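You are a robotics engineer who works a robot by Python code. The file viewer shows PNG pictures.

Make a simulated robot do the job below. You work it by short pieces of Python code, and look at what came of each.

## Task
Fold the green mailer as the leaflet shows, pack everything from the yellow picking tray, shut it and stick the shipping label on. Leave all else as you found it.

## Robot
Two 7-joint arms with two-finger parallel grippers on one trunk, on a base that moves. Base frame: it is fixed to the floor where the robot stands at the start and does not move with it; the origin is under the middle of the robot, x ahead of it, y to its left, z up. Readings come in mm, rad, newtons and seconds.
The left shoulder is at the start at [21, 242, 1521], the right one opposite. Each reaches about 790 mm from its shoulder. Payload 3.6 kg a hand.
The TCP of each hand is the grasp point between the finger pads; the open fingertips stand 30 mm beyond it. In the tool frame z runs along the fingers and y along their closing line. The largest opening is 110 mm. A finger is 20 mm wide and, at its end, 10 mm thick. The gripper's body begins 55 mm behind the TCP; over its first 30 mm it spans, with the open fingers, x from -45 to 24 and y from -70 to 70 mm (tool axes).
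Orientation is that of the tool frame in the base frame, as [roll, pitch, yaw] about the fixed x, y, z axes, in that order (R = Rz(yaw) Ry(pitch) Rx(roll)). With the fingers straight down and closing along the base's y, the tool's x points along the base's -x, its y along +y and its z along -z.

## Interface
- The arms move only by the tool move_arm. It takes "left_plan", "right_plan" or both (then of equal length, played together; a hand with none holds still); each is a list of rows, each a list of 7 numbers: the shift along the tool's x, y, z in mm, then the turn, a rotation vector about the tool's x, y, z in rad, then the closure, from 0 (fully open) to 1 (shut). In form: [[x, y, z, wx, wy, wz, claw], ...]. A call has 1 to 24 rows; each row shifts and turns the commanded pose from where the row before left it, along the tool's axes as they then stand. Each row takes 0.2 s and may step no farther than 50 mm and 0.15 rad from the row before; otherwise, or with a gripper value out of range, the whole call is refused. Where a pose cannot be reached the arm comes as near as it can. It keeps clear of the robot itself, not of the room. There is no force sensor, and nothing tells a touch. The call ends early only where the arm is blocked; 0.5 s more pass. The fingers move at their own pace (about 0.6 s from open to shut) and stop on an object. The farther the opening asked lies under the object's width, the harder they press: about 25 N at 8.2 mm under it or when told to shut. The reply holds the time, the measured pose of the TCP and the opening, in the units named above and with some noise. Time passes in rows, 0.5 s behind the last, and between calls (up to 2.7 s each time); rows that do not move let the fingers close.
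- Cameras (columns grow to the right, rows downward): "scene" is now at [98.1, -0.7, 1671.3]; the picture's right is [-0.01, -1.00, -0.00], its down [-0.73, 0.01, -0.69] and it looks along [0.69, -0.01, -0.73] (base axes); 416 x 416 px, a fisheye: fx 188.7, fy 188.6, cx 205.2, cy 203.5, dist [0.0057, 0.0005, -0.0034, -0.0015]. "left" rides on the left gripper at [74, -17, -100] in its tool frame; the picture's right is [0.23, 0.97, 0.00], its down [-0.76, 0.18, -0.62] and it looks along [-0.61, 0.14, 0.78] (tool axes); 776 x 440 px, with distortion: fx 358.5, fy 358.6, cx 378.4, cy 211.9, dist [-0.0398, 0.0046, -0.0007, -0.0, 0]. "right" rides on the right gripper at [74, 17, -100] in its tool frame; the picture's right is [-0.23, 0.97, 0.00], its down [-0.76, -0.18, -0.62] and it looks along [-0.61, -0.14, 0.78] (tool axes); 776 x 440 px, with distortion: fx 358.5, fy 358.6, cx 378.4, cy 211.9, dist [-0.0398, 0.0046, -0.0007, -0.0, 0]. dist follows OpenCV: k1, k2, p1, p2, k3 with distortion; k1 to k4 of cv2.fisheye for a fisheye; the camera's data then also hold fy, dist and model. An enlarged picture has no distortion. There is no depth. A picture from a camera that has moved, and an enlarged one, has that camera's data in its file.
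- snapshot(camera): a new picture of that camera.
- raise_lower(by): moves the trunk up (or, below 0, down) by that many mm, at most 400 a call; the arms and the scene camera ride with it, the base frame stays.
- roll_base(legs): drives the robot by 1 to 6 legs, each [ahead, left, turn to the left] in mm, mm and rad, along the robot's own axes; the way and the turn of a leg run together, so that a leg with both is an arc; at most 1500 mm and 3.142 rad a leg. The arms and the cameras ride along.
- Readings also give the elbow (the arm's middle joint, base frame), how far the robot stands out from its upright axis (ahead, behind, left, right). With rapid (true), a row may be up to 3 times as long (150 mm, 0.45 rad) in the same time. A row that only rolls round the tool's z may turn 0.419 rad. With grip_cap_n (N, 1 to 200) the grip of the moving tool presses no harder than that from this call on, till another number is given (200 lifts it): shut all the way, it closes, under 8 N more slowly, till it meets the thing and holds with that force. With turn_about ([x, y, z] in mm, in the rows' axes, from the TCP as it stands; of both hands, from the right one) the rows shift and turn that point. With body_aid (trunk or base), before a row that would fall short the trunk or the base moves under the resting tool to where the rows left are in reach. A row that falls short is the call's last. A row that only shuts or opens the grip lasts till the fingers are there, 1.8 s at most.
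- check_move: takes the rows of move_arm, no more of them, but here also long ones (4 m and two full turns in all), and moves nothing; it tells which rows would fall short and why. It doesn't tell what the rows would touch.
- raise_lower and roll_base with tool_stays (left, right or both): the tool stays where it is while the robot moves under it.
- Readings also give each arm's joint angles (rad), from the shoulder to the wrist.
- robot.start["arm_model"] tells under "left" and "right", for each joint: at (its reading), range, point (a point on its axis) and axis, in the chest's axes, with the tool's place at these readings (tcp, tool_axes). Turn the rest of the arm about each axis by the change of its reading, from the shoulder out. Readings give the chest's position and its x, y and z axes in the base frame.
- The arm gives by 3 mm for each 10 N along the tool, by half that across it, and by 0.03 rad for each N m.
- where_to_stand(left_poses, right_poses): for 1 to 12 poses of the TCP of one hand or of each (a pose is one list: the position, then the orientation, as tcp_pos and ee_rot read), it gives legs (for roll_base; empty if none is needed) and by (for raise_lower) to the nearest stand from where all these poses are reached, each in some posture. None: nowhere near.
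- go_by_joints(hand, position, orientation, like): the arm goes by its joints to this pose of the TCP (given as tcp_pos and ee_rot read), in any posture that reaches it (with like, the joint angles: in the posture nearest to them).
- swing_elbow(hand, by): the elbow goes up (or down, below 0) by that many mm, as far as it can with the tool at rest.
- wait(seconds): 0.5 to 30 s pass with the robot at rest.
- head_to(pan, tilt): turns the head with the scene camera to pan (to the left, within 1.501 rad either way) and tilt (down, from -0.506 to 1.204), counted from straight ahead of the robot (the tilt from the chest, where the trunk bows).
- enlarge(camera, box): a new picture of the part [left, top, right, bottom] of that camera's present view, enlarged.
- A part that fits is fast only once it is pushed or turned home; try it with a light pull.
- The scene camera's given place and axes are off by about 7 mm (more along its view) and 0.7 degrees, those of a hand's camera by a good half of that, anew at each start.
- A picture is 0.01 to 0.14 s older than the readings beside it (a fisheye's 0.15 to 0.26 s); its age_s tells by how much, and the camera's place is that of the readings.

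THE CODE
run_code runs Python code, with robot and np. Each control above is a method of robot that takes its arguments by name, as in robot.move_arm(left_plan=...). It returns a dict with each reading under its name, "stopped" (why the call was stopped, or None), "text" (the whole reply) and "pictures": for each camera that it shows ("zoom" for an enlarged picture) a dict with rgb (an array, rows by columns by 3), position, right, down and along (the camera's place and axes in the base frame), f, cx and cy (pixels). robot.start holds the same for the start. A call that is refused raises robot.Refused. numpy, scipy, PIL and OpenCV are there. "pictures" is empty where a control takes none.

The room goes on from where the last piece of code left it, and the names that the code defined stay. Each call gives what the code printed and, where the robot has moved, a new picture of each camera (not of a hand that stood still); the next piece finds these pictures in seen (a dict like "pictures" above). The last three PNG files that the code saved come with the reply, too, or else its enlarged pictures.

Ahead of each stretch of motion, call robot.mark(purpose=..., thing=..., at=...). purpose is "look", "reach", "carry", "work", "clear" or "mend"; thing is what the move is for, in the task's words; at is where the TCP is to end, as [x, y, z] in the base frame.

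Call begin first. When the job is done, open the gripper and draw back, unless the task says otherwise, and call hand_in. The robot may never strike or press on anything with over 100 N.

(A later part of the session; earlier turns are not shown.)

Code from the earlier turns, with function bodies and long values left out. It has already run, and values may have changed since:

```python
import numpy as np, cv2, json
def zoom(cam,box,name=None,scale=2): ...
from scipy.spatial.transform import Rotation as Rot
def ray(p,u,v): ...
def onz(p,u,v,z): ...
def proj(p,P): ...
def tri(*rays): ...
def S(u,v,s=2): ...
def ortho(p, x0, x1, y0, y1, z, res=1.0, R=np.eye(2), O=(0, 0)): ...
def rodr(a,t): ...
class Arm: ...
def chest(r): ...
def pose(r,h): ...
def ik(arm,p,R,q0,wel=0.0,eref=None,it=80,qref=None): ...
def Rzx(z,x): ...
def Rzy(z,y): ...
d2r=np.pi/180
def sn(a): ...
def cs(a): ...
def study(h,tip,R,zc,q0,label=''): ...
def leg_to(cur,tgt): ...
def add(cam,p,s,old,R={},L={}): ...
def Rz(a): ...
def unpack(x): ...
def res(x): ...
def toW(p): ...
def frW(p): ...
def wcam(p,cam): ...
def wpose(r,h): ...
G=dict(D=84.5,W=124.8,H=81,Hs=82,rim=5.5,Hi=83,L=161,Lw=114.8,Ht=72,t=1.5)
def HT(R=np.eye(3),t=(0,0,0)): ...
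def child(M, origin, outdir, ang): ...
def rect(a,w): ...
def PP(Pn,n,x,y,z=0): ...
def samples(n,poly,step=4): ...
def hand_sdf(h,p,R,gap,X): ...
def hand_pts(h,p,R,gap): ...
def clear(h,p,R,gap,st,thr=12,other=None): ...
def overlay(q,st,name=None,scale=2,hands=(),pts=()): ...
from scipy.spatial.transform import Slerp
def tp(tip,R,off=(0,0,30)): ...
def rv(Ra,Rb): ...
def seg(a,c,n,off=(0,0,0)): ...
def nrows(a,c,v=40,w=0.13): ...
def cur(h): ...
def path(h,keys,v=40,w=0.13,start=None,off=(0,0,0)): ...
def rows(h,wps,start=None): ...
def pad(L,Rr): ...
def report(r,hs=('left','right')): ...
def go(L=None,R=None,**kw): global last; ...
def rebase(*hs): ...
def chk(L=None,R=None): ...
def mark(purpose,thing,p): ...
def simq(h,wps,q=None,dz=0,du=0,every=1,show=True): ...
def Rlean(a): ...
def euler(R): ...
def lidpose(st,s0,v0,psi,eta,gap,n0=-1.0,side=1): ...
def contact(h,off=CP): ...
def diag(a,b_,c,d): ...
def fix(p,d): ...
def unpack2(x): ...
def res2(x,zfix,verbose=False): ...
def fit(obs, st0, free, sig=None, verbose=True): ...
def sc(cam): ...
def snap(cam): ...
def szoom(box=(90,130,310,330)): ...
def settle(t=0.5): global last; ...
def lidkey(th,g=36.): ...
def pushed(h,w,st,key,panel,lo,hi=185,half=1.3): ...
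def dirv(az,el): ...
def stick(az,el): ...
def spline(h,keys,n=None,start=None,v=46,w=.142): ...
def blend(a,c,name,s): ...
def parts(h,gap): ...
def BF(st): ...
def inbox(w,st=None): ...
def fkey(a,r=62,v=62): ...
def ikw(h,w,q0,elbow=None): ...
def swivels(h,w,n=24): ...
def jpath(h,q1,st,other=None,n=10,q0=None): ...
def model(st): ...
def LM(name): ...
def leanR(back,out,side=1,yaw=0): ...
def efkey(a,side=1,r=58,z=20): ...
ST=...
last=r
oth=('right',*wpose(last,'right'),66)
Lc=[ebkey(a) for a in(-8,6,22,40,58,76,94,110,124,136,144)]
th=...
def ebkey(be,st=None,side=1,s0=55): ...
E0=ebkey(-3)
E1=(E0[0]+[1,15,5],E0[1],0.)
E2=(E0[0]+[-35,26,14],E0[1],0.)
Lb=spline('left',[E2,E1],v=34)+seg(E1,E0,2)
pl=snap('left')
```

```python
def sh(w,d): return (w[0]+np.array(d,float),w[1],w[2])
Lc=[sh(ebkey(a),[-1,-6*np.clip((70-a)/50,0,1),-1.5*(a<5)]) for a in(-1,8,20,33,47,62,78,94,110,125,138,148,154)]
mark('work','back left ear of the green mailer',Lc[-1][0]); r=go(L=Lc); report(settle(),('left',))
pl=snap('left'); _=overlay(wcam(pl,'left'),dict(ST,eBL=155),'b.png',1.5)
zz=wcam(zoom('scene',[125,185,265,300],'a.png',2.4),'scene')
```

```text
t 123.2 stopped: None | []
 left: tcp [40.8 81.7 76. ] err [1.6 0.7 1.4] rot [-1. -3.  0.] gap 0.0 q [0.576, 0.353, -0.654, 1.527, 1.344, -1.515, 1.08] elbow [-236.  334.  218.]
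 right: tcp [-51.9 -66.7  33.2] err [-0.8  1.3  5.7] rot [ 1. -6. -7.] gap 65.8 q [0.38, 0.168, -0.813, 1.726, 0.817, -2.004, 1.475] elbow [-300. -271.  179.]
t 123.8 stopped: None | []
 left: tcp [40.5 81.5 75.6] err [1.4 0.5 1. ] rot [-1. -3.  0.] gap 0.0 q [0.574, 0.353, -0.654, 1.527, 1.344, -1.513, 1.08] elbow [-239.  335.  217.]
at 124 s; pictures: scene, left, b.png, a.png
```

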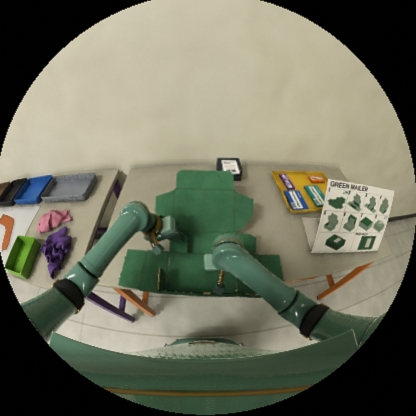

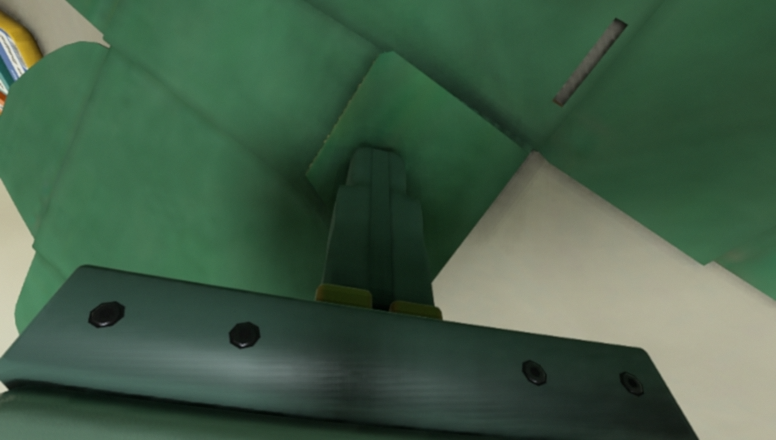

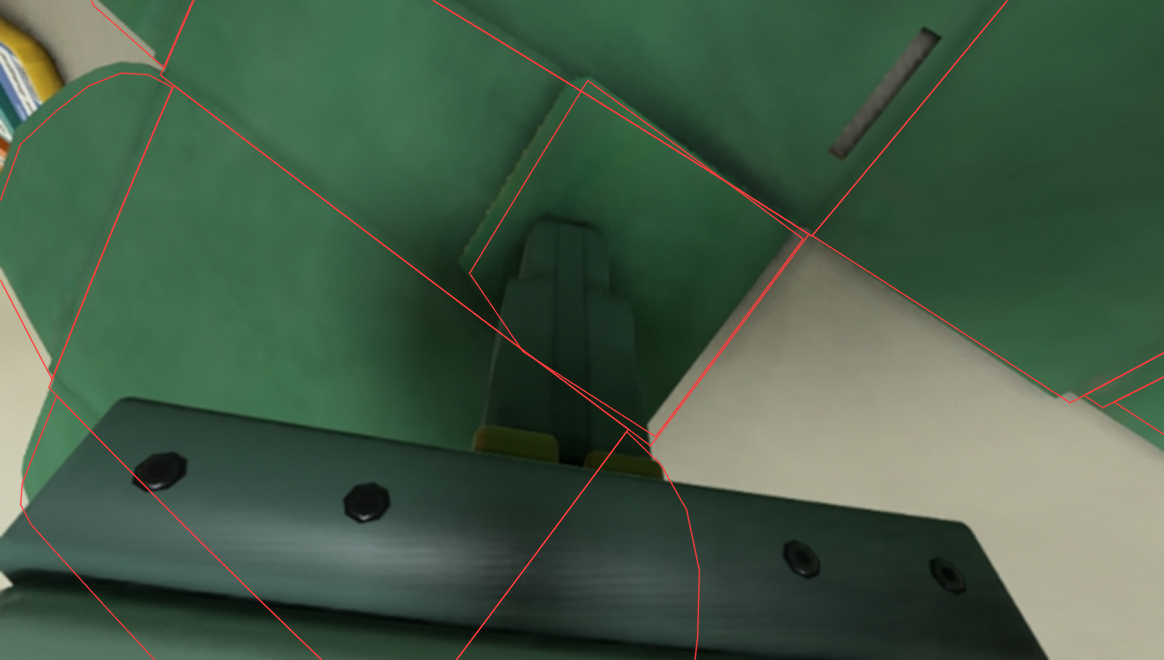

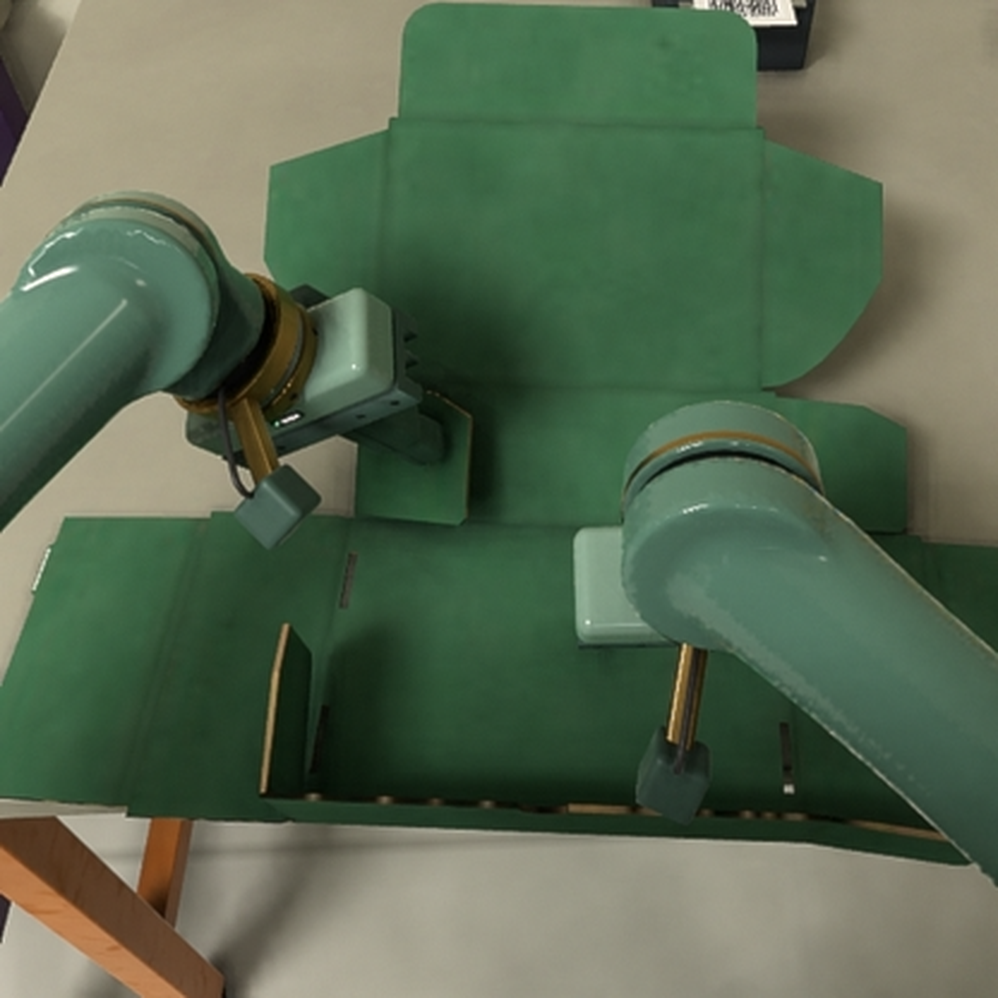

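```python
ST.update(eBL=85)
def lidc(th,s0,v0,psi,eta,gap,nA=None,side=1,st=None):
    "nA: place of the rear finger's pad along the lid's normal; None centres the jaws on the lid"
    return lidpose(dict(st or ST,B=th),s0,v0,psi,eta,gap,n0=(-gap/2-0.5 if nA is None else nA),side=side)
Ld=[ebkey(a) for a in(140,122,104,86,68)]
I0=lidc(37,128,204,16,6,56,-14); I1=lidc(37,135,112,10,3,50,-10)
mid=(Ld[-1][0]+[12,48,14],Slerp([0,1],Rot.from_matrix([Ld[-1][1],I0[1]]))(0.4).as_matrix(),25.)
Le=spline('left',[mid,I0],start=Ld[-1]); Lf=seg(I0,I1,4)
Lg=[lidc(th,135,np.interp(th,[37,70],[112,108]),np.interp(th,[37,80],[10,-1]),np.interp(th,[37,70],[3,0]),np.interp(th,[37,86],[50,18]),-2.5) for th in(41,47,54,61,68,75,81,86)]
PIN=lidc(89,135,108,-1,0,0)
for w in Le+Lf: print(np.round(w[0]),clear('left',*w,ST,other=oth))
for w,th in zip(Lg+[PIN],(41,47,54,61,68,75,81,86,89)): print(th,clear('left',*w,dict(ST,B=th),other=oth),'||',clear(*oth,dict(ST,B=th)))
chk(L=Ld+Le+Lf+Lg); _=simq('left',Ld+Le+Lf+Lg,every=3)
```

```text
[ 32. 190.  93.] 
[ 36. 208.  98.] 
[ 41. 217. 100.] 
[ 49. 219. 100.] 
[ 62. 220.  99.] 
[ 79. 220.  97.] 
[100. 221.  93.] 
[123. 221.  88.] body/TABLE:7
[124. 198.  89.] body/TABLE:9
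[125. 176.  90.] tip+/dL:10 body/TABLE:11
[125. 153.  92.] fin+/dL:8 tip+/dL:9
[126. 131.  93.] fin+/dL:6 tip+/dL:8 tip+/lid:10
41 fin+/dL:-1 tip+/dL:1 tip+/lid:2 || tip+/base:0 tip-/base:0 tip+/TABLE:2 tip-/TABLE:2
47 fin+/dL:0 tip+/dL:1 tip+/lid:2 body/dL:11 || tip+/base:0 tip-/base:0 tip+/TABLE:2 tip-/TABLE:2
54 fin+/dL:1 tip+/dL:2 tip+/lid:2 body/dL:9 || tip+/base:0 tip-/base:0 tip+/TABLE:2 tip-/TABLE:2
61 fin+/dL:1 tip+/dL:2 tip+/lid:2 body/dL:8 boss/dL:12 || tip+/base:0 tip-/base:0 tip+/TABLE:2 tip-/TABLE:2
68 fin+/dL:2 tip+/dL:2 tip+/lid:2 body/dL:6 boss/dL:11 || tip+/base:0 tip-/base:0 tip+/TABLE:2 tip-/TABLE:2
75 tip+/lid:2 fin+/dL:2 tip+/dL:2 body/dL:6 boss/dL:10 || tip+/base:0 tip-/base:0 tip+/TABLE:2 tip-/TABLE:2
81 tip+/lid:2 fin+/dL:2 tip+/dL:2 body/dL:5 boss/dL:9 || tip+/base:0 tip-/base:0 tip+/TABLE:2 tip-/TABLE:2
86 tip+/lid:2 fin+/dL:2 tip+/dL:2 body/dL:5 boss/dL:9 || tip+/base:0 tip-/base:0 tip+/TABLE:2 tip-/TABLE:2
89 tip-/lid:-0 fin-/dL:-0 tip-/dL:-0 fin+/dL:0 tip+/dL:0 tip+/lid:0 body/dL:5 boss/dL:9 || tip+/base:0 tip-/base:0 tip+/TABLE:2 tip-/TABLE:2
25 rows: left hand would fall short: row 13, 16 (row 13: the arm is stretched; short by 34.0 mm and 0.14 rad; another posture of the arm reaches the last pose; with body_aid the robot looks for a place from which the rows are in reach)
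0 [0.56, 0.39, -0.64, 1.57, 1.39, -1.53, 1.09] elbow [-241.  344.  217.] wrist [  3. 191. 242.] 
3 [0.49, 0.53, -0.53, 1.59, 1.61, -1.52, 0.93] elbow [-262.  386.  225.] wrist [  2. 267. 240.] 
6 [0.39, 0.57, -0.32, 1.46, 1.91, -1.45, 0.45] elbow [-287.  403.  223.] wrist [ -2. 356. 211.] 
9 [0.45, 0.44, -0.16, 1.1, 2.25, -1.58, -0.06] elbow [-268.  370.  213.] wrist [ 13. 396. 151.] 
11 [0.96, 0.28, -0.01, 0.03, 2.38, -1.99, -0.56] elbow [-148.  326.  300.] wrist [ 55. 403. 109.] MISS 9 0.03
12 [0.93, 0.27, 0.6, 0.03, 1.92, -2.1, -0.56] elbow [-160.  340.  291.] wrist [ 42. 403.  93.] MISS 40 0.02
13 [0.91, 0.24, 1.21, 0.03, 1.17, -1.99, -0.63] elbow [-171.  340.  276.] wrist [ 35. 386.  79.] MISS 47 0.12
14 [0.92, 0.2, 1.31, 0.03, 1.03, -1.98, -0.63] elbow [-169.  329.  273.] wrist [ 42. 363.  78.] MISS 50 0.12
15 [0.93, 0.16, 1.31, 0.03, 1.0, -1.96, -0.64] elbow [-165.  318.  274.] wrist [ 48. 342.  80.] MISS 49 0.11
16 [0.94, 0.13, 1.29, 0.03, 0.98, -1.94, -0.65] elbow [-161.  308.  275.] wrist [ 55. 322.  83.] MISS 49 0.11
17 [0.96, 0.13, 1.3, 0.03, 1.01, -1.99, -0.69] elbow [-158.  308.  279.] wrist [ 61. 322.  91.] MISS 37 0.09
18 [0.97, 0.13, 1.29, 0.03, 1.03, -2.04, -0.76] elbow [-156.  308.  282.] wrist [ 65. 323.  96.] MISS 30 0.07
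19 [0.99, 0.13, 1.28, 0.03, 1.06, -2.1, -0.85] elbow [-152.  308.  286.] wrist [ 72. 323. 104.] MISS 20 0.05
20 [1.01, 0.09, 1.34, 0.12, 1.09, -2.25, -0.86] elbow [-148.  295.  289.] wrist [ 83. 321. 117.] MISS 1 0.01
21 [1.48, -0.4, -0.13, 0.23, -1.62, -2.61, 2.7] elbow [-115.  115.  447.] wrist [148.  -6. 438.] MISS 466 2.93
22 [1.21, -0.29, -0.71, 0.22, -2.13, -2.62, 1.59] elbow [-127.  131.  363.] wrist [125.  21. 272.] MISS 346 2.26
23 [1.17, 0.03, -0.95, 0.03, -1.97, -2.86, -0.09] elbow [-115.  225.  338.] wrist [135. 245. 195.] MISS 178 0.76
24 [1.14, 0.06, -0.97, 0.03, -1.88, -2.86, -0.12] elbow [-119.  233.  329.] wrist [127. 260. 179.] MISS 171 0.82
at 124 s; pictures: scene
```

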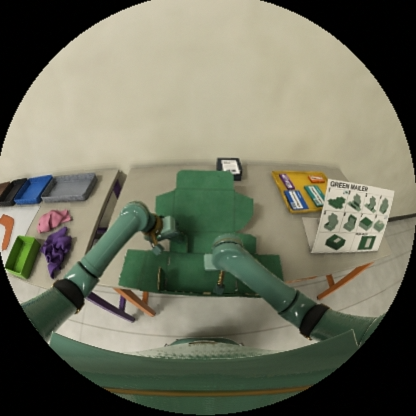

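```python
def lk(th):
    eta=np.interp(th,[37,50,75,86],[26,20,4,0]); psi=np.interp(th,[37,60,86],[18,10,-1]); v0=np.interp(th,[37,50,75,86],[148,140,114,108]); s0=np.interp(th,[37,75],[128,135])
    edge=114.4+np.interp(s0-81-10,[24,43,69],[45,58,73])
    return lidc(th,s0,v0,psi,eta,np.interp(th,[37,60,86],[44,36,18]),-2.5-(edge-v0)*np.tan(eta*d2r))
I1=lk(37); I1=sh(I1,[2,0,-3]); I0=(I1[0]-I1[1][:,2]*52+[1,0,-2],I1[1],44.)
mid=(Ld[-1][0]+[14,40,6],Slerp([0,1],Rot.from_matrix([Ld[-1][1],I0[1]]))(0.4).as_matrix(),22.)
Le=spline('left',[mid,I0],start=Ld[-1]); Lf=seg(I0,I1,3)
ths=(41,46,52,58,64,70,76,81,86); Lg=[lk(t) for t in ths]
for w in Le+Lf: print(np.round(w[0]),clear('left',*w,ST,other=oth))
for w,th in zip(Lg,ths): print(th,clear('left',*w,dict(ST,B=th),other=oth))
chk(L=Ld+Le+Lf+Lg); _=simq('left',Ld+Le+Lf+Lg,every=2)
```

```text
[ 35. 193.  89.] 
[ 41. 208.  92.] 
[ 50. 210.  93.] 
[ 63. 209.  95.] 
[ 80. 207.  96.] 
[100. 201.  96.] 
[107. 186.  94.] tip+/dL:6
[114. 171.  91.] tip+/dL:4
[121. 155.  89.] fin+/dL:3 tip+/dL:3
41 fin+/dL:0 tip+/dL:1
46 fin+/dL:0 tip+/dL:2
52 fin+/dL:1 tip+/dL:4
58 fin+/dL:1 tip+/dL:5
64 fin+/dL:1 tip+/dL:6
70 fin+/dL:2 tip+/dL:6 tip+/lid:10
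76 fin+/dL:2 tip+/dL:4 tip+/lid:6 body/dL:12
81 fin+/dL:2 tip+/dL:4 tip+/lid:4 body/dL:9
86 tip+/lid:2 fin+/dL:2 tip+/dL:2 body/dL:5 boss/dL:9
23 rows: every row is in reach
0 [0.56, 0.39, -0.64, 1.57, 1.39, -1.53, 1.09] elbow [-241.  344.  217.] wrist [  3. 191. 242.] 
2 [0.51, 0.49, -0.56, 1.62, 1.54, -1.52, 1.0] elbow [-258.  376.  222.] wrist [ -2. 242. 244.] 
4 [0.49, 0.54, -0.49, 1.53, 1.69, -1.52, 0.84] elbow [-263.  391.  228.] wrist [  9. 290. 231.] 
6 [0.37, 0.56, -0.3, 1.48, 1.81, -1.37, 0.44] elbow [-293.  400.  218.] wrist [ -8. 350. 207.] 
8 [0.35, 0.45, -0.17, 1.34, 1.96, -1.32, 0.07] elbow [-295.  374.  203.] wrist [ -7. 367. 173.] 
10 [0.45, 0.31, -0.06, 1.04, 2.15, -1.39, -0.32] elbow [-262.  335.  202.] wrist [ 17. 369. 131.] 
12 [0.51, 0.25, -0.08, 0.97, 2.09, -1.35, -0.35] elbow [-246.  316.  205.] wrist [ 31. 338. 126.] 
14 [0.52, 0.21, -0.07, 0.94, 2.12, -1.38, -0.44] elbow [-241.  306.  205.] wrist [ 36. 326. 123.] 
16 [0.54, 0.2, -0.03, 0.88, 2.26, -1.57, -0.63] elbow [-236.  302.  208.] wrist [ 37. 331. 116.] 
18 [0.59, 0.19, -0.03, 0.79, 2.39, -1.82, -0.79] elbow [-223.  299.  216.] wrist [ 46. 331. 114.] 
20 [0.61, 0.19, -0.05, 0.81, 2.46, -2.01, -0.88] elbow [-219.  300.  218.] wrist [ 53. 327. 125.] 
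22 [0.55, 0.21, -0.06, 0.96, 2.45, -2.06, -0.95] elbow [-234.  303.  209.] wrist [ 46. 323. 141.]
at 124 s; pictures: scene
```

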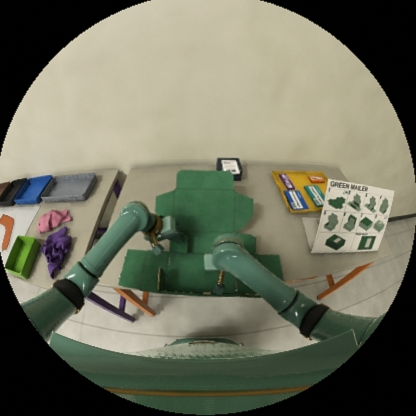

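```python
settle(1.0)
I1=sh(lk(37),[5,0,-7]); I0=(I1[0]-I1[1][:,2]*52+[1,0,-1],I1[1],44.)
Le=spline('left',[mid,I0],start=Ld[-1])
mark('reach','lid of the green mailer',I1[0]); r=go(L=Ld+Le); settle()
pl=snap('left'); _=overlay(wcam(pl,'left'),ST,'b.png',1.5)
zz=wcam(zoom('scene',[125,165,275,310]),'scene'); _=overlay(zz,ST,'a.png',2.4)
```

```text
t 127.6 stopped: None | []
 left: tcp [104.3 202.9  93.9] err [1.8 1.7 0.7] rot [ 2. -2.  1.] gap 44.2 q [0.469, 0.302, -0.049, 1.005, 2.142, -1.408, -0.33] elbow [-257.  334.  205.]
 right: tcp [-52.  -66.7  33.2] err [-1.   1.3  5.7] rot [ 1. -6. -7.] gap 65.8 q [0.38, 0.168, -0.813, 1.726, 0.819, -2.004, 1.475] elbow [-301. -272.  178.]
at 128 s; pictures: scene, left, b.png, a.png
```

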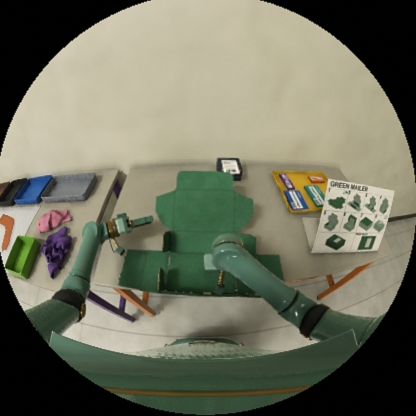

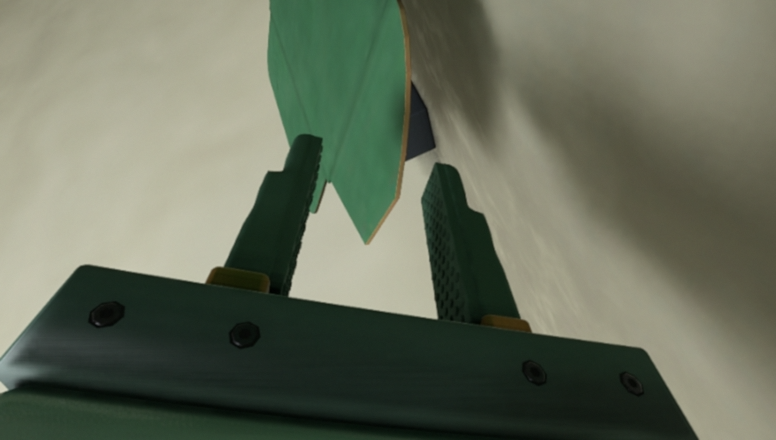

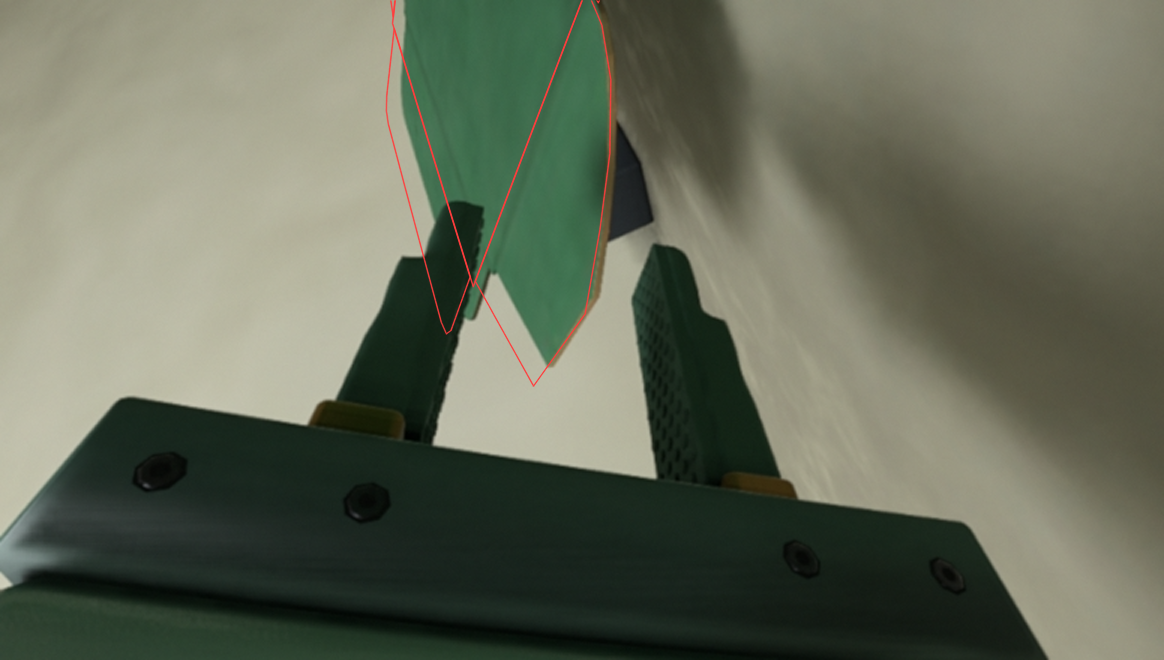

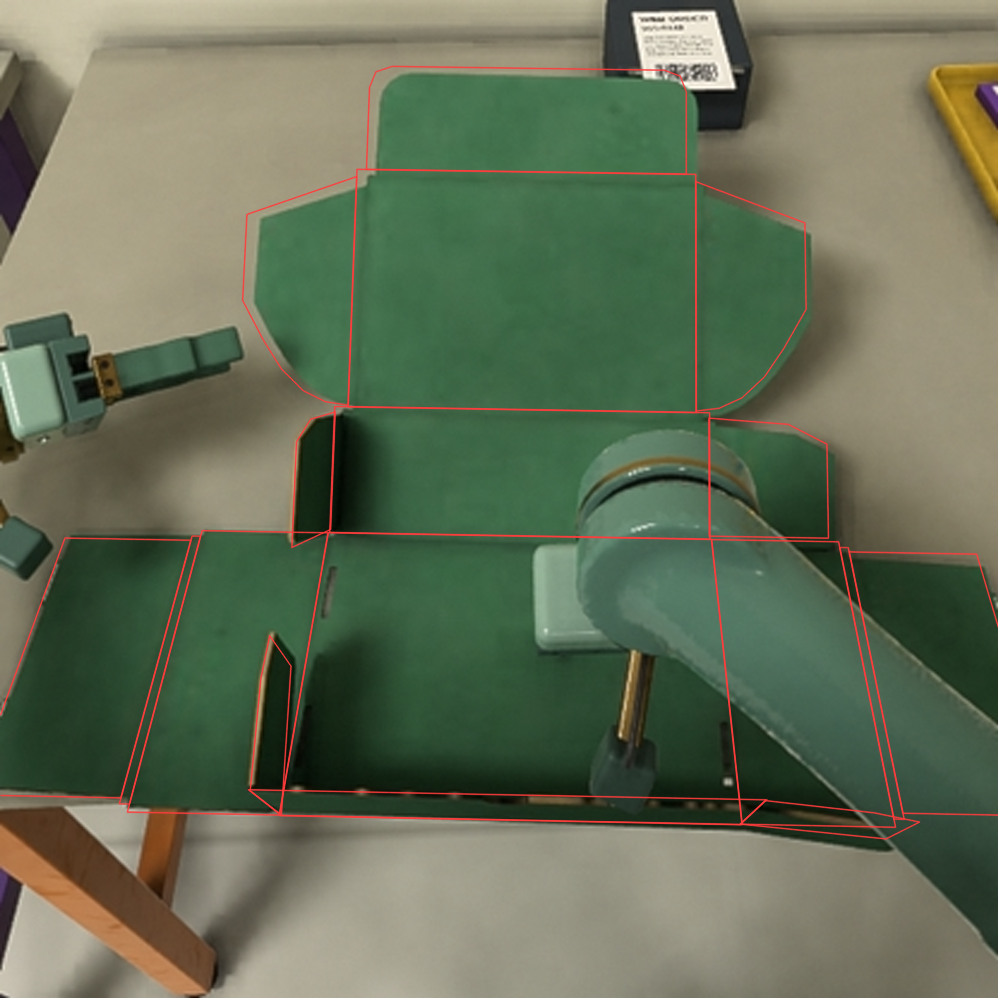

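```python
zz=wcam(zoom('scene',[125,165,275,310],'a.png',2.4),'scene')
ST=fit([(zz,2.4,dict(lidCL=(367,177),lidCR=(701,178),dustAL=(260,219),dustBL=(254,303),dustAR=(812,235),dustBR=(812,318),innBL=(64,536),rimBL=(203,531),slotBL=(330,591),baseBL=(330,533),eBlowL=(291,541),eBtipL=(298,442),frontCL=(251,789),eFtipL=(273,633),eBtipR=(834,452),rimBR=(843,545))),
        (wcam(pl,'left'),1,dict(dustAL=(367,244),dustBL=(398,197),lidCL=(329,181)))],dict(ST,B=34),['u','v','yaw','w','B','lid','eBL','F','eFL'],sig=dict(w=1.5,lid=3))
ST.pop('w')
I1=sh(lk(ST['B']),[4,0,-5])
for w in seg(cur('left'),I1,3): print(clear('left',*w,ST))
```

```text
{'u': '-62.7+-0.7', 'v': '-1.0+-0.5', 'yaw': '-4.1+-0.1', 'w': '-0.2+-1.0', 'B': '35.4+-0.7', 'lid': '-2.5+-1.1', 'eBL': '82.7+-0.7', 'F': '83.2+-0.7', 'eFL': '84.8+-0.8'}
   {'lidCL': (1, -1), 'lidCR': (1, 3), 'dustAL': (-1, 0), 'dustBL': (-1, -1), 'dustAR': (-1, -2), 'dustBR': (0, -1), 'innBL': (4, 0), 'rimBL': (1, -1), 'slotBL': (-1, 2), 'baseBL': (2, 1), 'eBlowL': (0, 1), 'eBtipL': (0, -2), 'frontCL': (-1, -1), 'eFtipL': (0, 2), 'eBtipR': (0, -1), 'rimBR': (3, 3)}
   {'dustAL': (1, 1), 'dustBL': (0, 1), 'lidCL': (0, 1)}
tip+/dL:8
tip+/dL:4
fin+/dL:4 tip+/dL:4
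at 128 s; pictures: a.png
```

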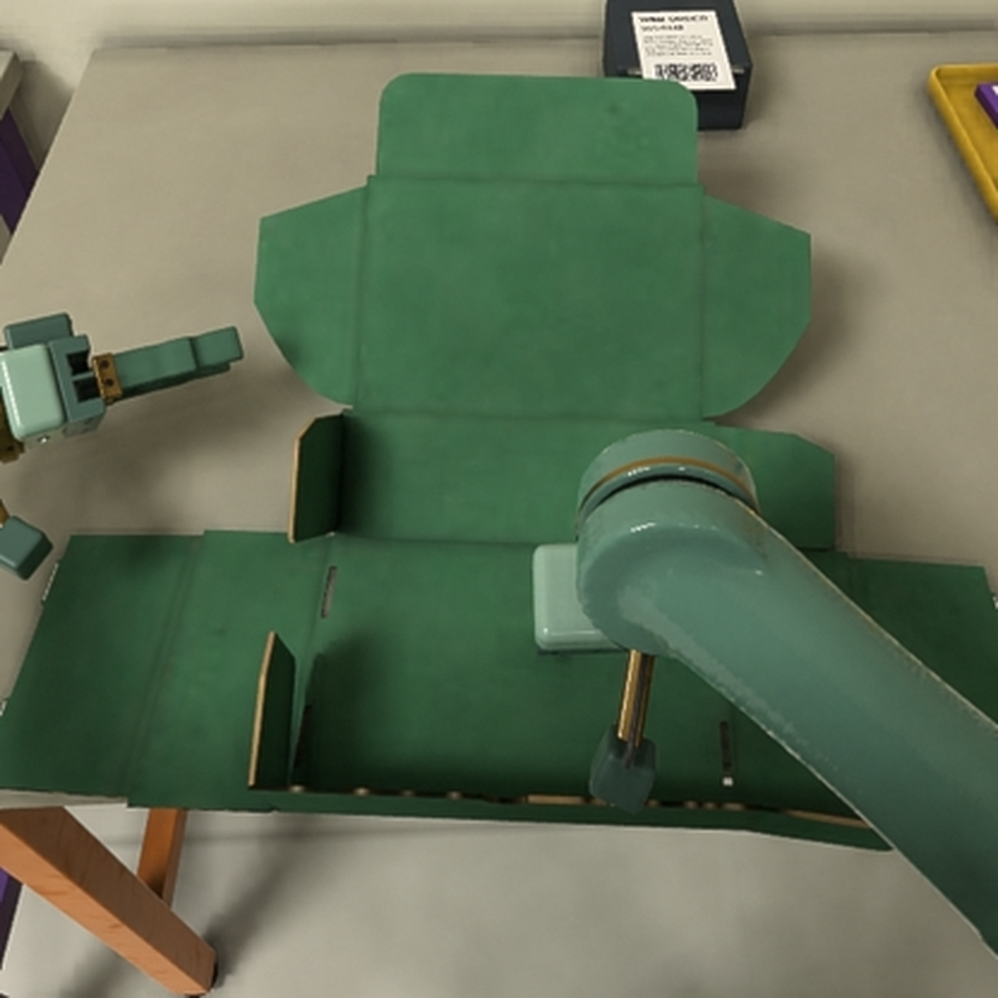

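```python
I1=sh(lk(35),[4,0,-6]); Lf=seg(cur('left'),I1,3)
ST['lid']=0.0
Lg=[lk(t) for t in(36,41,46,52,58,64,70,76,81,86)]
mark('work','back wall of the green mailer',Lg[-1][0]); r=go(L=Lf+Lg); settle()
pl=snap('left'); _=overlay(wcam(pl,'left'),dict(ST,B=86),'b.png',1.5)
zz=wcam(zoom('scene',[115,150,285,310],'a.png',2.4),'scene')
```

```text
t 131.0 stopped: None | []
 left: tcp [ 34.3 132.6 138.8] err [0.2 2.2 1.7] rot [ 5. -2.  2.] gap 17.7 q [0.548, 0.202, -0.054, 0.976, 2.445, -2.079, -0.927] elbow [-237.  303.  205.]
 right: tcp [-52.1 -66.5  33.2] err [-1.1  1.5  5.7] rot [ 1. -2. -2.] gap 65.8 q [0.38, 0.168, -0.813, 1.726, 0.819, -2.005, 1.473] elbow [-301. -272.  178.]
at 132 s; pictures: scene, left, b.png, a.png
```

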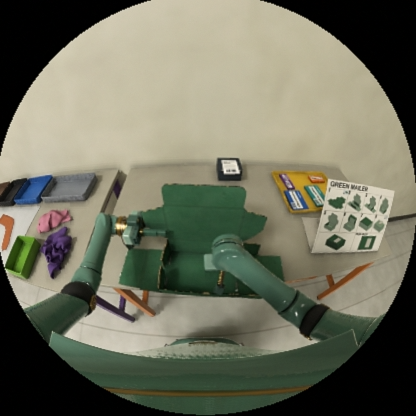

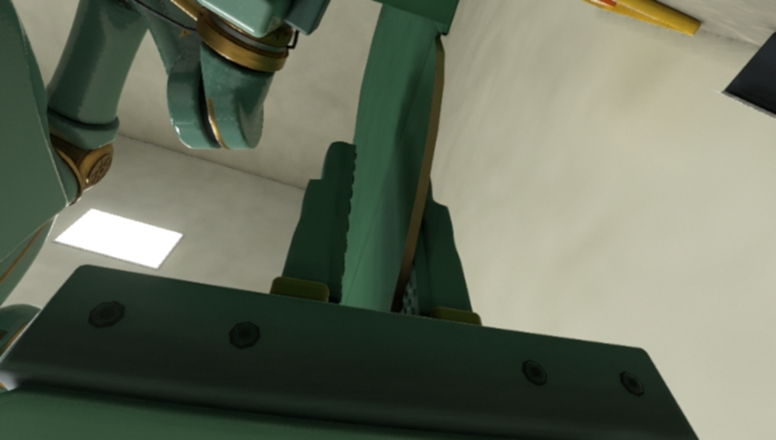

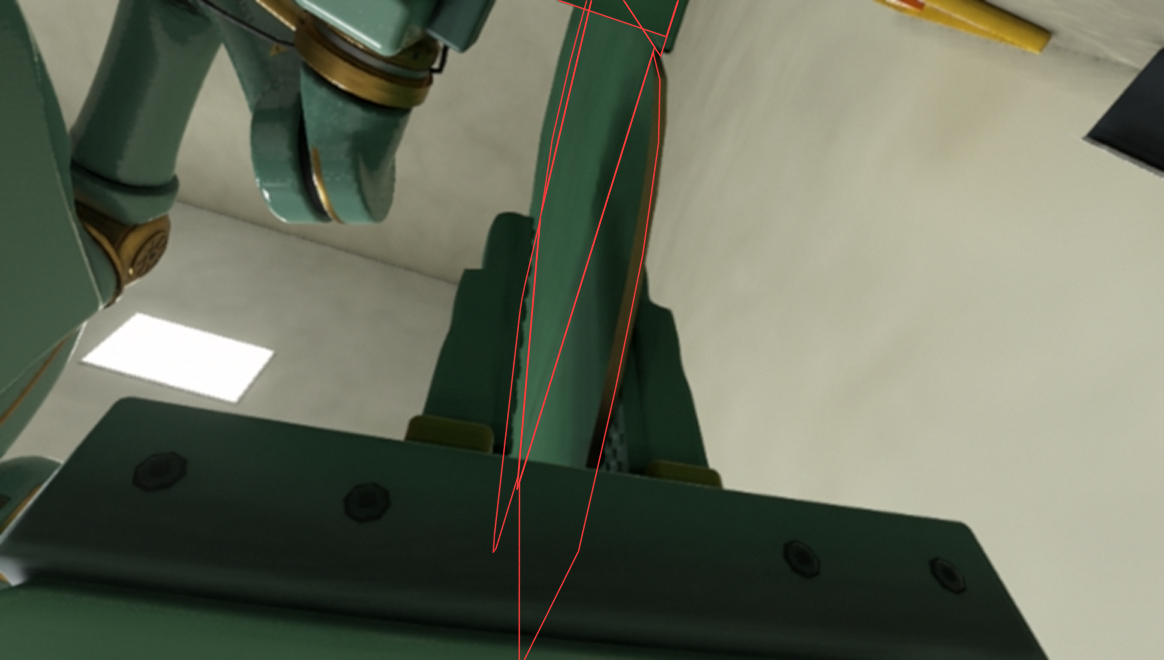

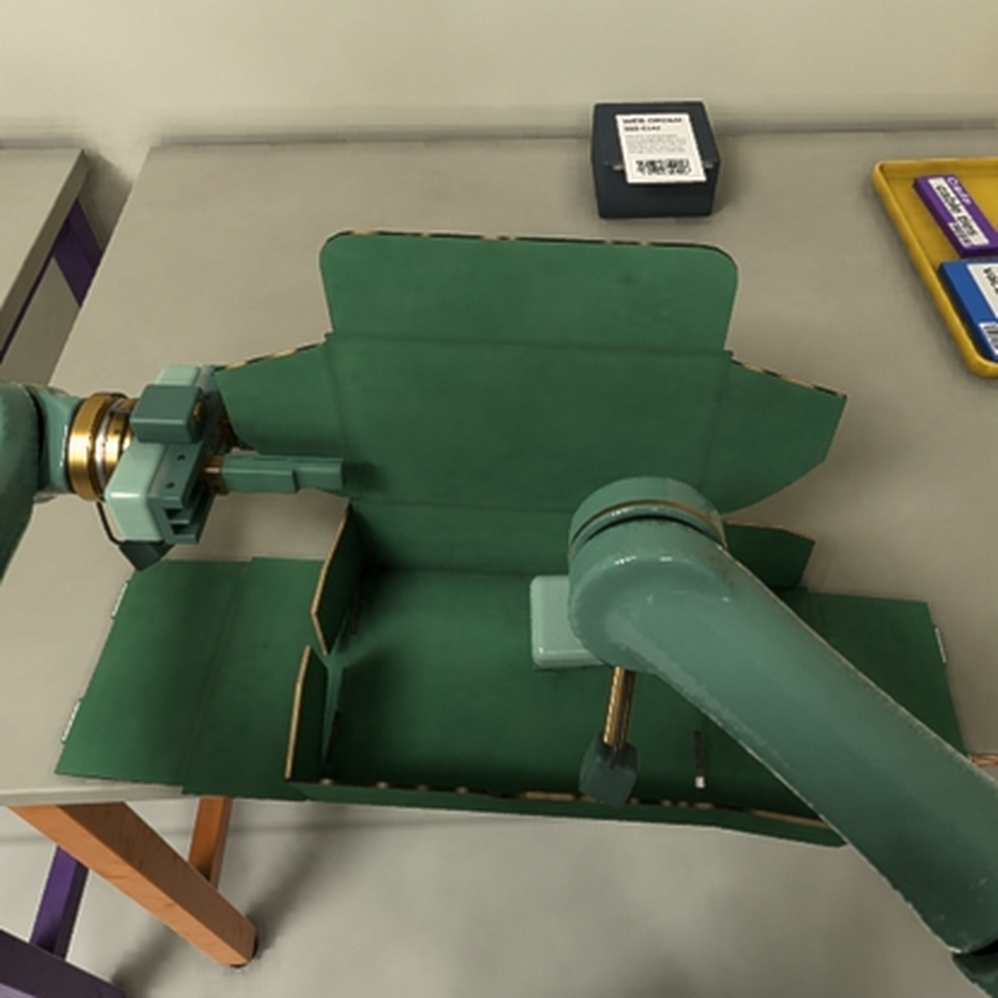

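```python
ST=fit([(zz,2.4,dict(lidCL=(324,335),lidCR=(733,351),dustAL=(214,372),dustAR=(846,396),dustBR=(824,460),innBL=(134,560),innFL=(55,773),rimBL=(252,557),rimFL=(182,794),slotFR=(698,759),innBR=(928,601),eBtipL=(324,652),eBchL=(314,613),frontCL=(288,778),eFtipL=(309,647),eBtipR=(813,541),eBchR=(779,527),tuckCL=(331,239),tuckCR=(728,254))),
        (wcam(pl,'left'),1,dict(notchL=(438,37)))],dict(ST,B=86),['u','v','yaw','w','B','lid','eBL','F','eFL','dL'],sig=dict(w=1.5,lid=3,dL=3))
_=overlay(zz,ST,'a.png',2.4); ST.pop('w')
print(np.linalg.inv(model(ST)['lid'][0])@np.r_[contact('left',(0,9,30)),1], np.linalg.inv(model(ST)['lid'][0])@np.r_[contact('left',(0,9,-50)),1])
```

```text
{'u': '-60.3+-0.6', 'v': '-1.7+-0.4', 'yaw': '-5.3+-0.1', 'w': '-2.6+-0.8', 'B': '90.9+-0.9', 'lid': '-5.3+-1.2', 'eBL': '86.6+-0.9', 'F': '83.2+-0.7', 'eFL': '84.8+-0.8', 'dL': '1.0+-1.1'}
   {'lidCL': (2, 0), 'lidCR': (-2, 0), 'dustAL': (-1, 0), 'dustAR': (0, 1), 'dustBR': (1, 0), 'innBL': (4, 0), 'innFL': (-1, 1), 'rimBL': (0, -1), 'rimFL': (-1, 1), 'slotFR': (1, -2), 'innBR': (-3, -1), 'eBtipL': (-1, -21), 'eBchL': (11, -25), 'frontCL': (-1, 0), 'eFtipL': (0, 0), 'eBtipR': (0, 0), 'eBchR': (1, 2), 'tuckCL': (-2, 0), 'tuckCR': (0, 0)}
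   {'notchL': (-2, -6)}
[ 55.5 112.7  -4.5   1. ] [ 57.1 192.7  -2.6   1. ]
at 132 s; pictures: a.png
```

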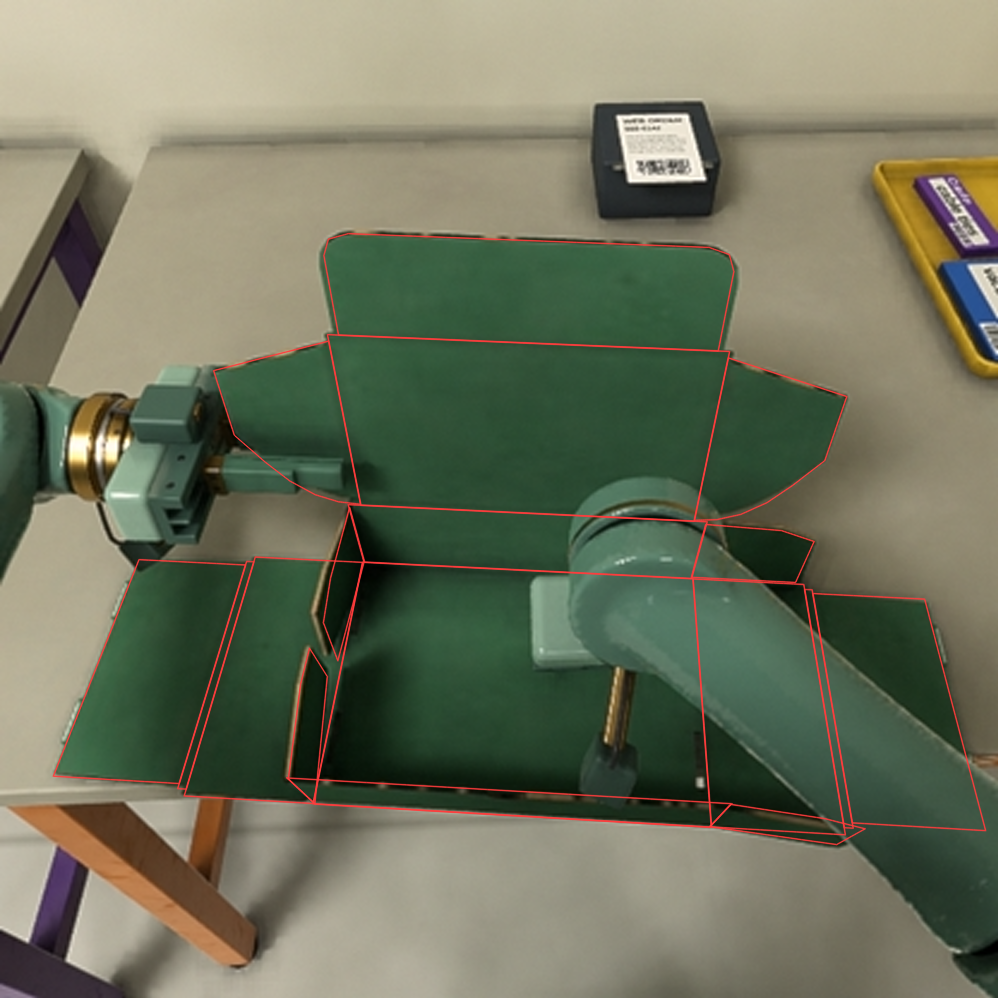

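```python
O1=dict(lidCL=(324,335),lidCR=(733,351),dustAL=(214,372),dustAR=(846,396),dustBR=(824,460),innBL=(134,560),innFL=(55,773),rimBL=(252,557),rimFL=(182,794),slotFR=(698,759),innBR=(928,601),eBlowL=(326,653),eBtipL=(314,613),eBchL=(325,568),frontCL=(288,778),eFtipL=(309,647),eBtipR=(813,541),eBchR=(779,527),tuckCL=(331,239),tuckCR=(728,254),backCL=(350,504))
ST=fit([(zz,2.4,O1),(wcam(pl,'left'),1,dict(backCL=(446,34)))],dict(ST,B=87,lid=0),['u','v','yaw','w','B','lid','eBL','F','eFL','dL'],sig=dict(w=1.,lid=3,dL=3))
_=overlay(wcam(pl,'left'),ST,'a.png',1.5); ST.pop('w')
print(np.linalg.inv(model(ST)['lid'][0])@np.r_[contact('left',(0,9,30)),1], np.linalg.inv(model(ST)['lid'][0])@np.r_[contact('left',(0,9,-50)),1])
pr=snap('right'); _=overlay(wcam(pr,'right'),ST,'b.png',1.5)
```

```text
{'u': '-60.9+-0.5', 'v': '-1.8+-0.4', 'yaw': '-5.5+-0.1', 'w': '-2.3+-0.6', 'B': '88.1+-0.4', 'lid': '-1.3+-0.6', 'eBL': '81.5+-0.7', 'F': '83.3+-0.6', 'eFL': '84.8+-0.8', 'dL': '2.5+-1.1'}
   {'lidCL': (2, -1), 'lidCR': (-2, 0), 'dustAL': (-1, 0), 'dustAR': (1, 0), 'dustBR': (1, -1), 'innBL': (4, -1), 'innFL': (-2, 1), 'rimBL': (1, -1), 'rimFL': (-1, 1), 'slotFR': (1, 0), 'innBR': (-2, 0), 'eBlowL': (1, 1), 'eBtipL': (-1, 0), 'eBchL': (-1, 1), 'frontCL': (-1, 0), 'eFtipL': (0, 0), 'eBtipR': (1, -2), 'eBchR': (2, 0), 'tuckCL': (-2, 0), 'tuckCR': (1, 1), 'backCL': (-1, -3)}
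   {'backCL': (0, -1)}
[ 55.2 113.2  -1.9   1. ] [ 56.8 193.1   0.2   1. ]
at 132 s; pictures: a.png, b.png
```

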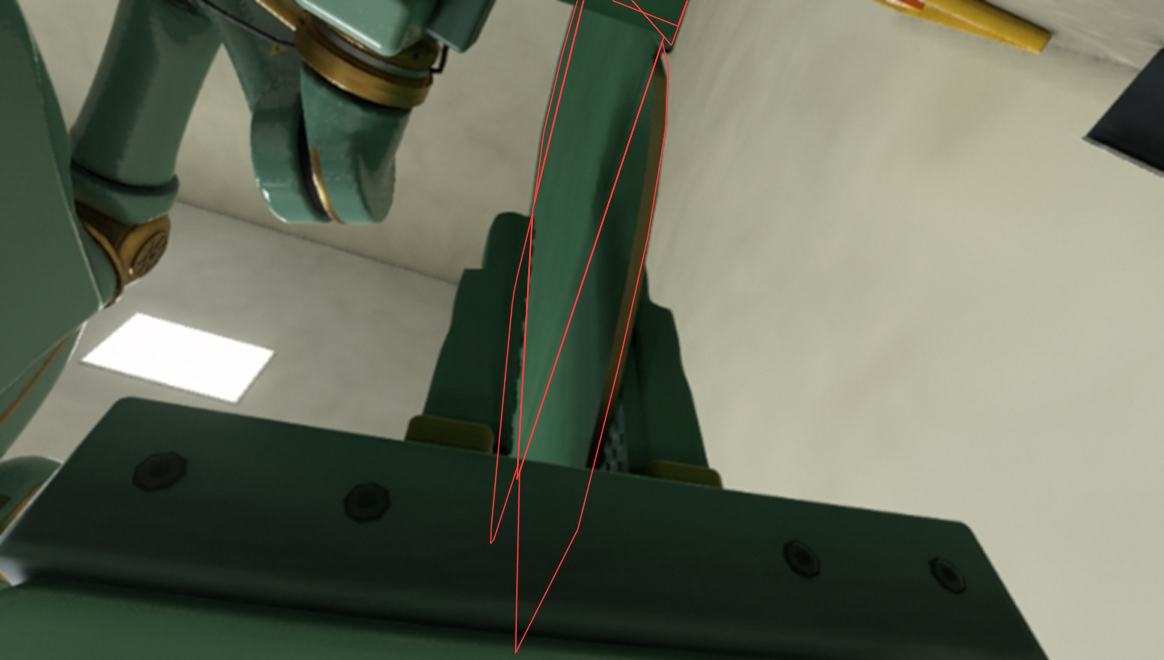

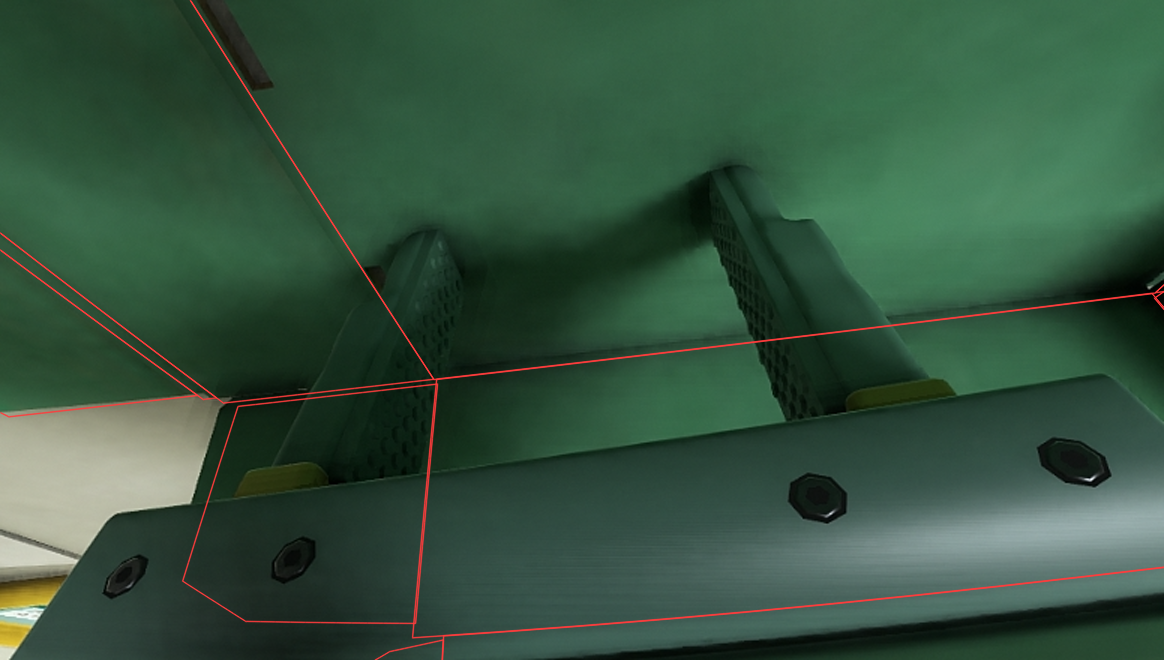

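```python
PIN=lidc(89.5,135,105.5,-1,0,0,st=dict(ST,lid=0))
p0=cur('left'); P1_=(PIN[0]+ (p0[0]-PIN[0])*np.array([0.6,0,0]),PIN[1],14.)
mark('work','lid of the green mailer',PIN[0])
r=go(L=[P1_,(PIN[0],PIN[1],4.),PIN,PIN,sh(PIN,[0,0,-2.0])]); report(settle(),('left',))
ST.update(B=89.5,lid=0,dL=0)
def ebup(a,side=-1,r=60):
    az=np.interp(a,[-20,50,140],[84,74,48]); el=np.interp(a,[-20,50,140],[34,38,50]); R=Rzx(dirv(-side*az,el),[-1,0,0])
    return inbox((*tp([G['D']-r*sn(a),side*(120.5+r*cs(a)),30],R),0.))
oth=('left',*wpose(last,'left'),3)
th=0
for a in range(-22,156,12):
    w=ebup(a); th=pushed('right',w,ST,'eBR','eBR',th); print(a,th,clear('right',*w,dict(ST,eBR=th),other=oth))
```

```text
t 133.4 stopped: None | []
 left: tcp [ 39.7 126.4 138.8] err [2.1 1.6 3.8] rot [3. 3. 2.] gap 2.5 q [0.592, 0.183, -0.058, 0.904, 2.445, -2.114, -0.995] elbow [-222.  297.  214.]
 right: tcp [-53.7 -66.8  32.6] err [-2.7  1.2  5.1] rot [ 2. -5. -5.] gap 65.8 q [0.38, 0.168, -0.813, 1.726, 0.817, -2.002, 1.473] elbow [-299. -272.  174.]
t 133.9 stopped: None | []
 left: tcp [ 39.8 126.4 138.8] err [2.2 1.6 3.8] rot [3. 3. 3.] gap 2.5 q [0.592, 0.183, -0.058, 0.904, 2.443, -2.114, -0.995] elbow [-222.  297.  214.]
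-22 0.0 fin+/eBR:8 fin-/eBR:9 tip+/eBR:9 tip-/eBR:10
-10 5.0 fin+/eBR:2 tip+/eBR:4 tip-/eBR:4 fin-/eBR:4
2 15.0 tip+/eBR:2 fin+/eBR:2 tip-/eBR:3 fin-/eBR:7
14 28.0 tip+/eBR:2 tip-/eBR:4 fin+/eBR:6 fin-/eBR:12
26 40.0 tip+/eBR:2 tip-/eBR:5 fin+/eBR:8
38 53.0 tip+/eBR:2 tip-/eBR:7
50 64.0 tip+/eBR:2 tip-/eBR:7
62 76.0 tip+/eBR:2 tip-/eBR:8
74 87.0 tip+/eBR:2 tip-/eBR:9
86 97.0 tip+/eBR:2 tip-/eBR:8
98 109.0 tip+/eBR:2 tip-/eBR:9
110 122.0 tip+/eBR:2 tip-/eBR:8
122 133.0 tip+/eBR:1 tip-/eBR:6
134 147.0 tip+/eBR:2 tip-/eBR:7 cam/F:9 cam/eFR:12
146 158.0 tip+/eBR:2 tip-/eBR:5 cam/F:6
at 134 s; pictures: scene, left
```

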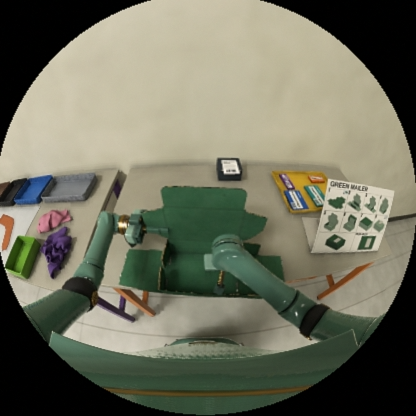

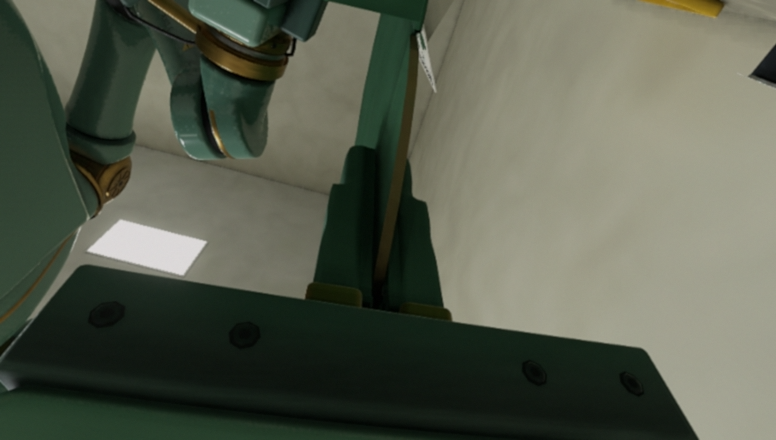

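```python
def ebup(a,side=-1,r=60):
    az=np.interp(a,[-20,50,140],[84,74,52]); el=np.interp(a,[-20,50,140],[34,40,56]); R=Rzx(dirv(-side*az,el),[-1,0,0])
    return inbox((*tp([G['D']-r*sn(a),side*(120.5+r*cs(a)),30],R),0.))
p,R,g=cur('right'); U0=(p+[0,0,14],R,60.)
U1=inbox((*tp([15,-140,34],Rzx(dirv(62,60),[-1,0,0])),25.))
U2=inbox((*tp([62,-226,34],Rzx(dirv(84,38),[-1,0,0])),0.))
U3=inbox((*tp([106,-222,32],Rzx(dirv(84,34),[-1,0,0])),0.))
Rb=seg(cur('right'),U0,2)+spline('right',[U1,U2,U3,ebup(-24)],start=U0,v=36)
for w in Rb: print(np.round(w[0]),clear('right',*w,ST,other=oth))
Rc=[ebup(a) for a in(-10,6,22,40,58,76,94,110,124,135,142)]
print(clear('right',*Rc[-1],dict(ST,eBR=154),other=oth))
chk(R=Rb+Rc); _=simq('right',Rb+Rc,every=2)
```

```text
[-51. -68.  35.] tip+/base:2 tip-/base:2 tip+/TABLE:3 tip-/TABLE:3
[-51. -68.  42.] tip-/base:9 tip+/base:9 tip+/TABLE:10 tip-/TABLE:10
[-58. -81.  47.] tip-/base:11
[-63. -96.  51.] 
[ -66. -110.   55.] 
[ -67. -125.   58.] 
[ -68. -141.   59.] 
[ -68. -157.   60.] 
[ -66. -177.   60.] 
[ -61. -199.   58.] 
[ -53. -222.   57.] 
[ -44. -241.   55.] 
[ -32. -253.   53.] 
[ -15. -257.   51.] 
[  15. -257.   49.] 
[  23. -246.   48.] 
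[  25. -211.   47.] fin+/eBR:10 fin-/eBR:11 tip+/eBR:11 tip-/eBR:11
tip+/eBR:2 tip-/eBR:4
28 rows: every row is in reach
0 [0.39, 0.17, -0.81, 1.72, 0.83, -2.01, 1.47] elbow [-298. -272.  178.] wrist [-97. -68. 219.] 
2 [0.34, 0.23, -0.75, 1.83, 0.89, -1.99, 1.46] elbow [-310. -292.  176.] wrist [-105.  -95.  230.] 
4 [0.27, 0.36, -0.65, 1.94, 0.98, -1.83, 1.38] elbow [-333. -333.  180.] wrist [-114. -152.  234.] 
6 [0.19, 0.47, -0.53, 1.98, 1.09, -1.62, 1.25] elbow [-356. -369.  189.] wrist [-119. -209.  229.] 
8 [0.13, 0.58, -0.42, 1.93, 1.3, -1.44, 1.04] elbow [-372. -401.  203.] wrist [-114. -271.  217.] 
10 [0.14, 0.66, -0.32, 1.76, 1.63, -1.37, 0.75] elbow [-371. -423.  218.] wrist [ -94. -341.  199.] 
12 [0.23, 0.65, -0.29, 1.5, 1.94, -1.45, 0.52] elbow [-349. -423.  223.] wrist [ -65. -395.  176.] 
14 [0.42, 0.56, -0.31, 1.18, 2.06, -1.56, 0.4] elbow [-297. -398.  224.] wrist [ -16. -411.  157.] 
16 [0.44, 0.48, -0.35, 1.2, 1.98, -1.49, 0.43] elbow [-289. -377.  215.] wrist [  -6. -365.  153.] 
18 [0.29, 0.55, -0.32, 1.43, 1.89, -1.38, 0.49] elbow [-331. -395.  209.] wrist [ -48. -360.  160.] 
20 [0.14, 0.57, -0.32, 1.66, 1.7, -1.25, 0.6] elbow [-369. -401.  204.] wrist [ -90. -332.  169.] 
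22 [0.07, 0.54, -0.38, 1.86, 1.34, -1.18, 0.84] elbow [-388. -390.  195.] wrist [-121. -277.  184.] 
24 [0.11, 0.43, -0.47, 1.92, 1.04, -1.29, 1.07] elbow [-377. -358.  181.] wrist [-125. -216.  200.] 
26 [0.19, 0.34, -0.54, 1.89, 0.9, -1.42, 1.18] elbow [-355. -329.  174.] wrist [-112. -177.  210.] 
27 [0.21, 0.32, -0.55, 1.87, 0.89, -1.45, 1.2] elbow [-348. -322.  173.] wrist [-106. -168.  212.]
at 134 s; pictures: scene
```

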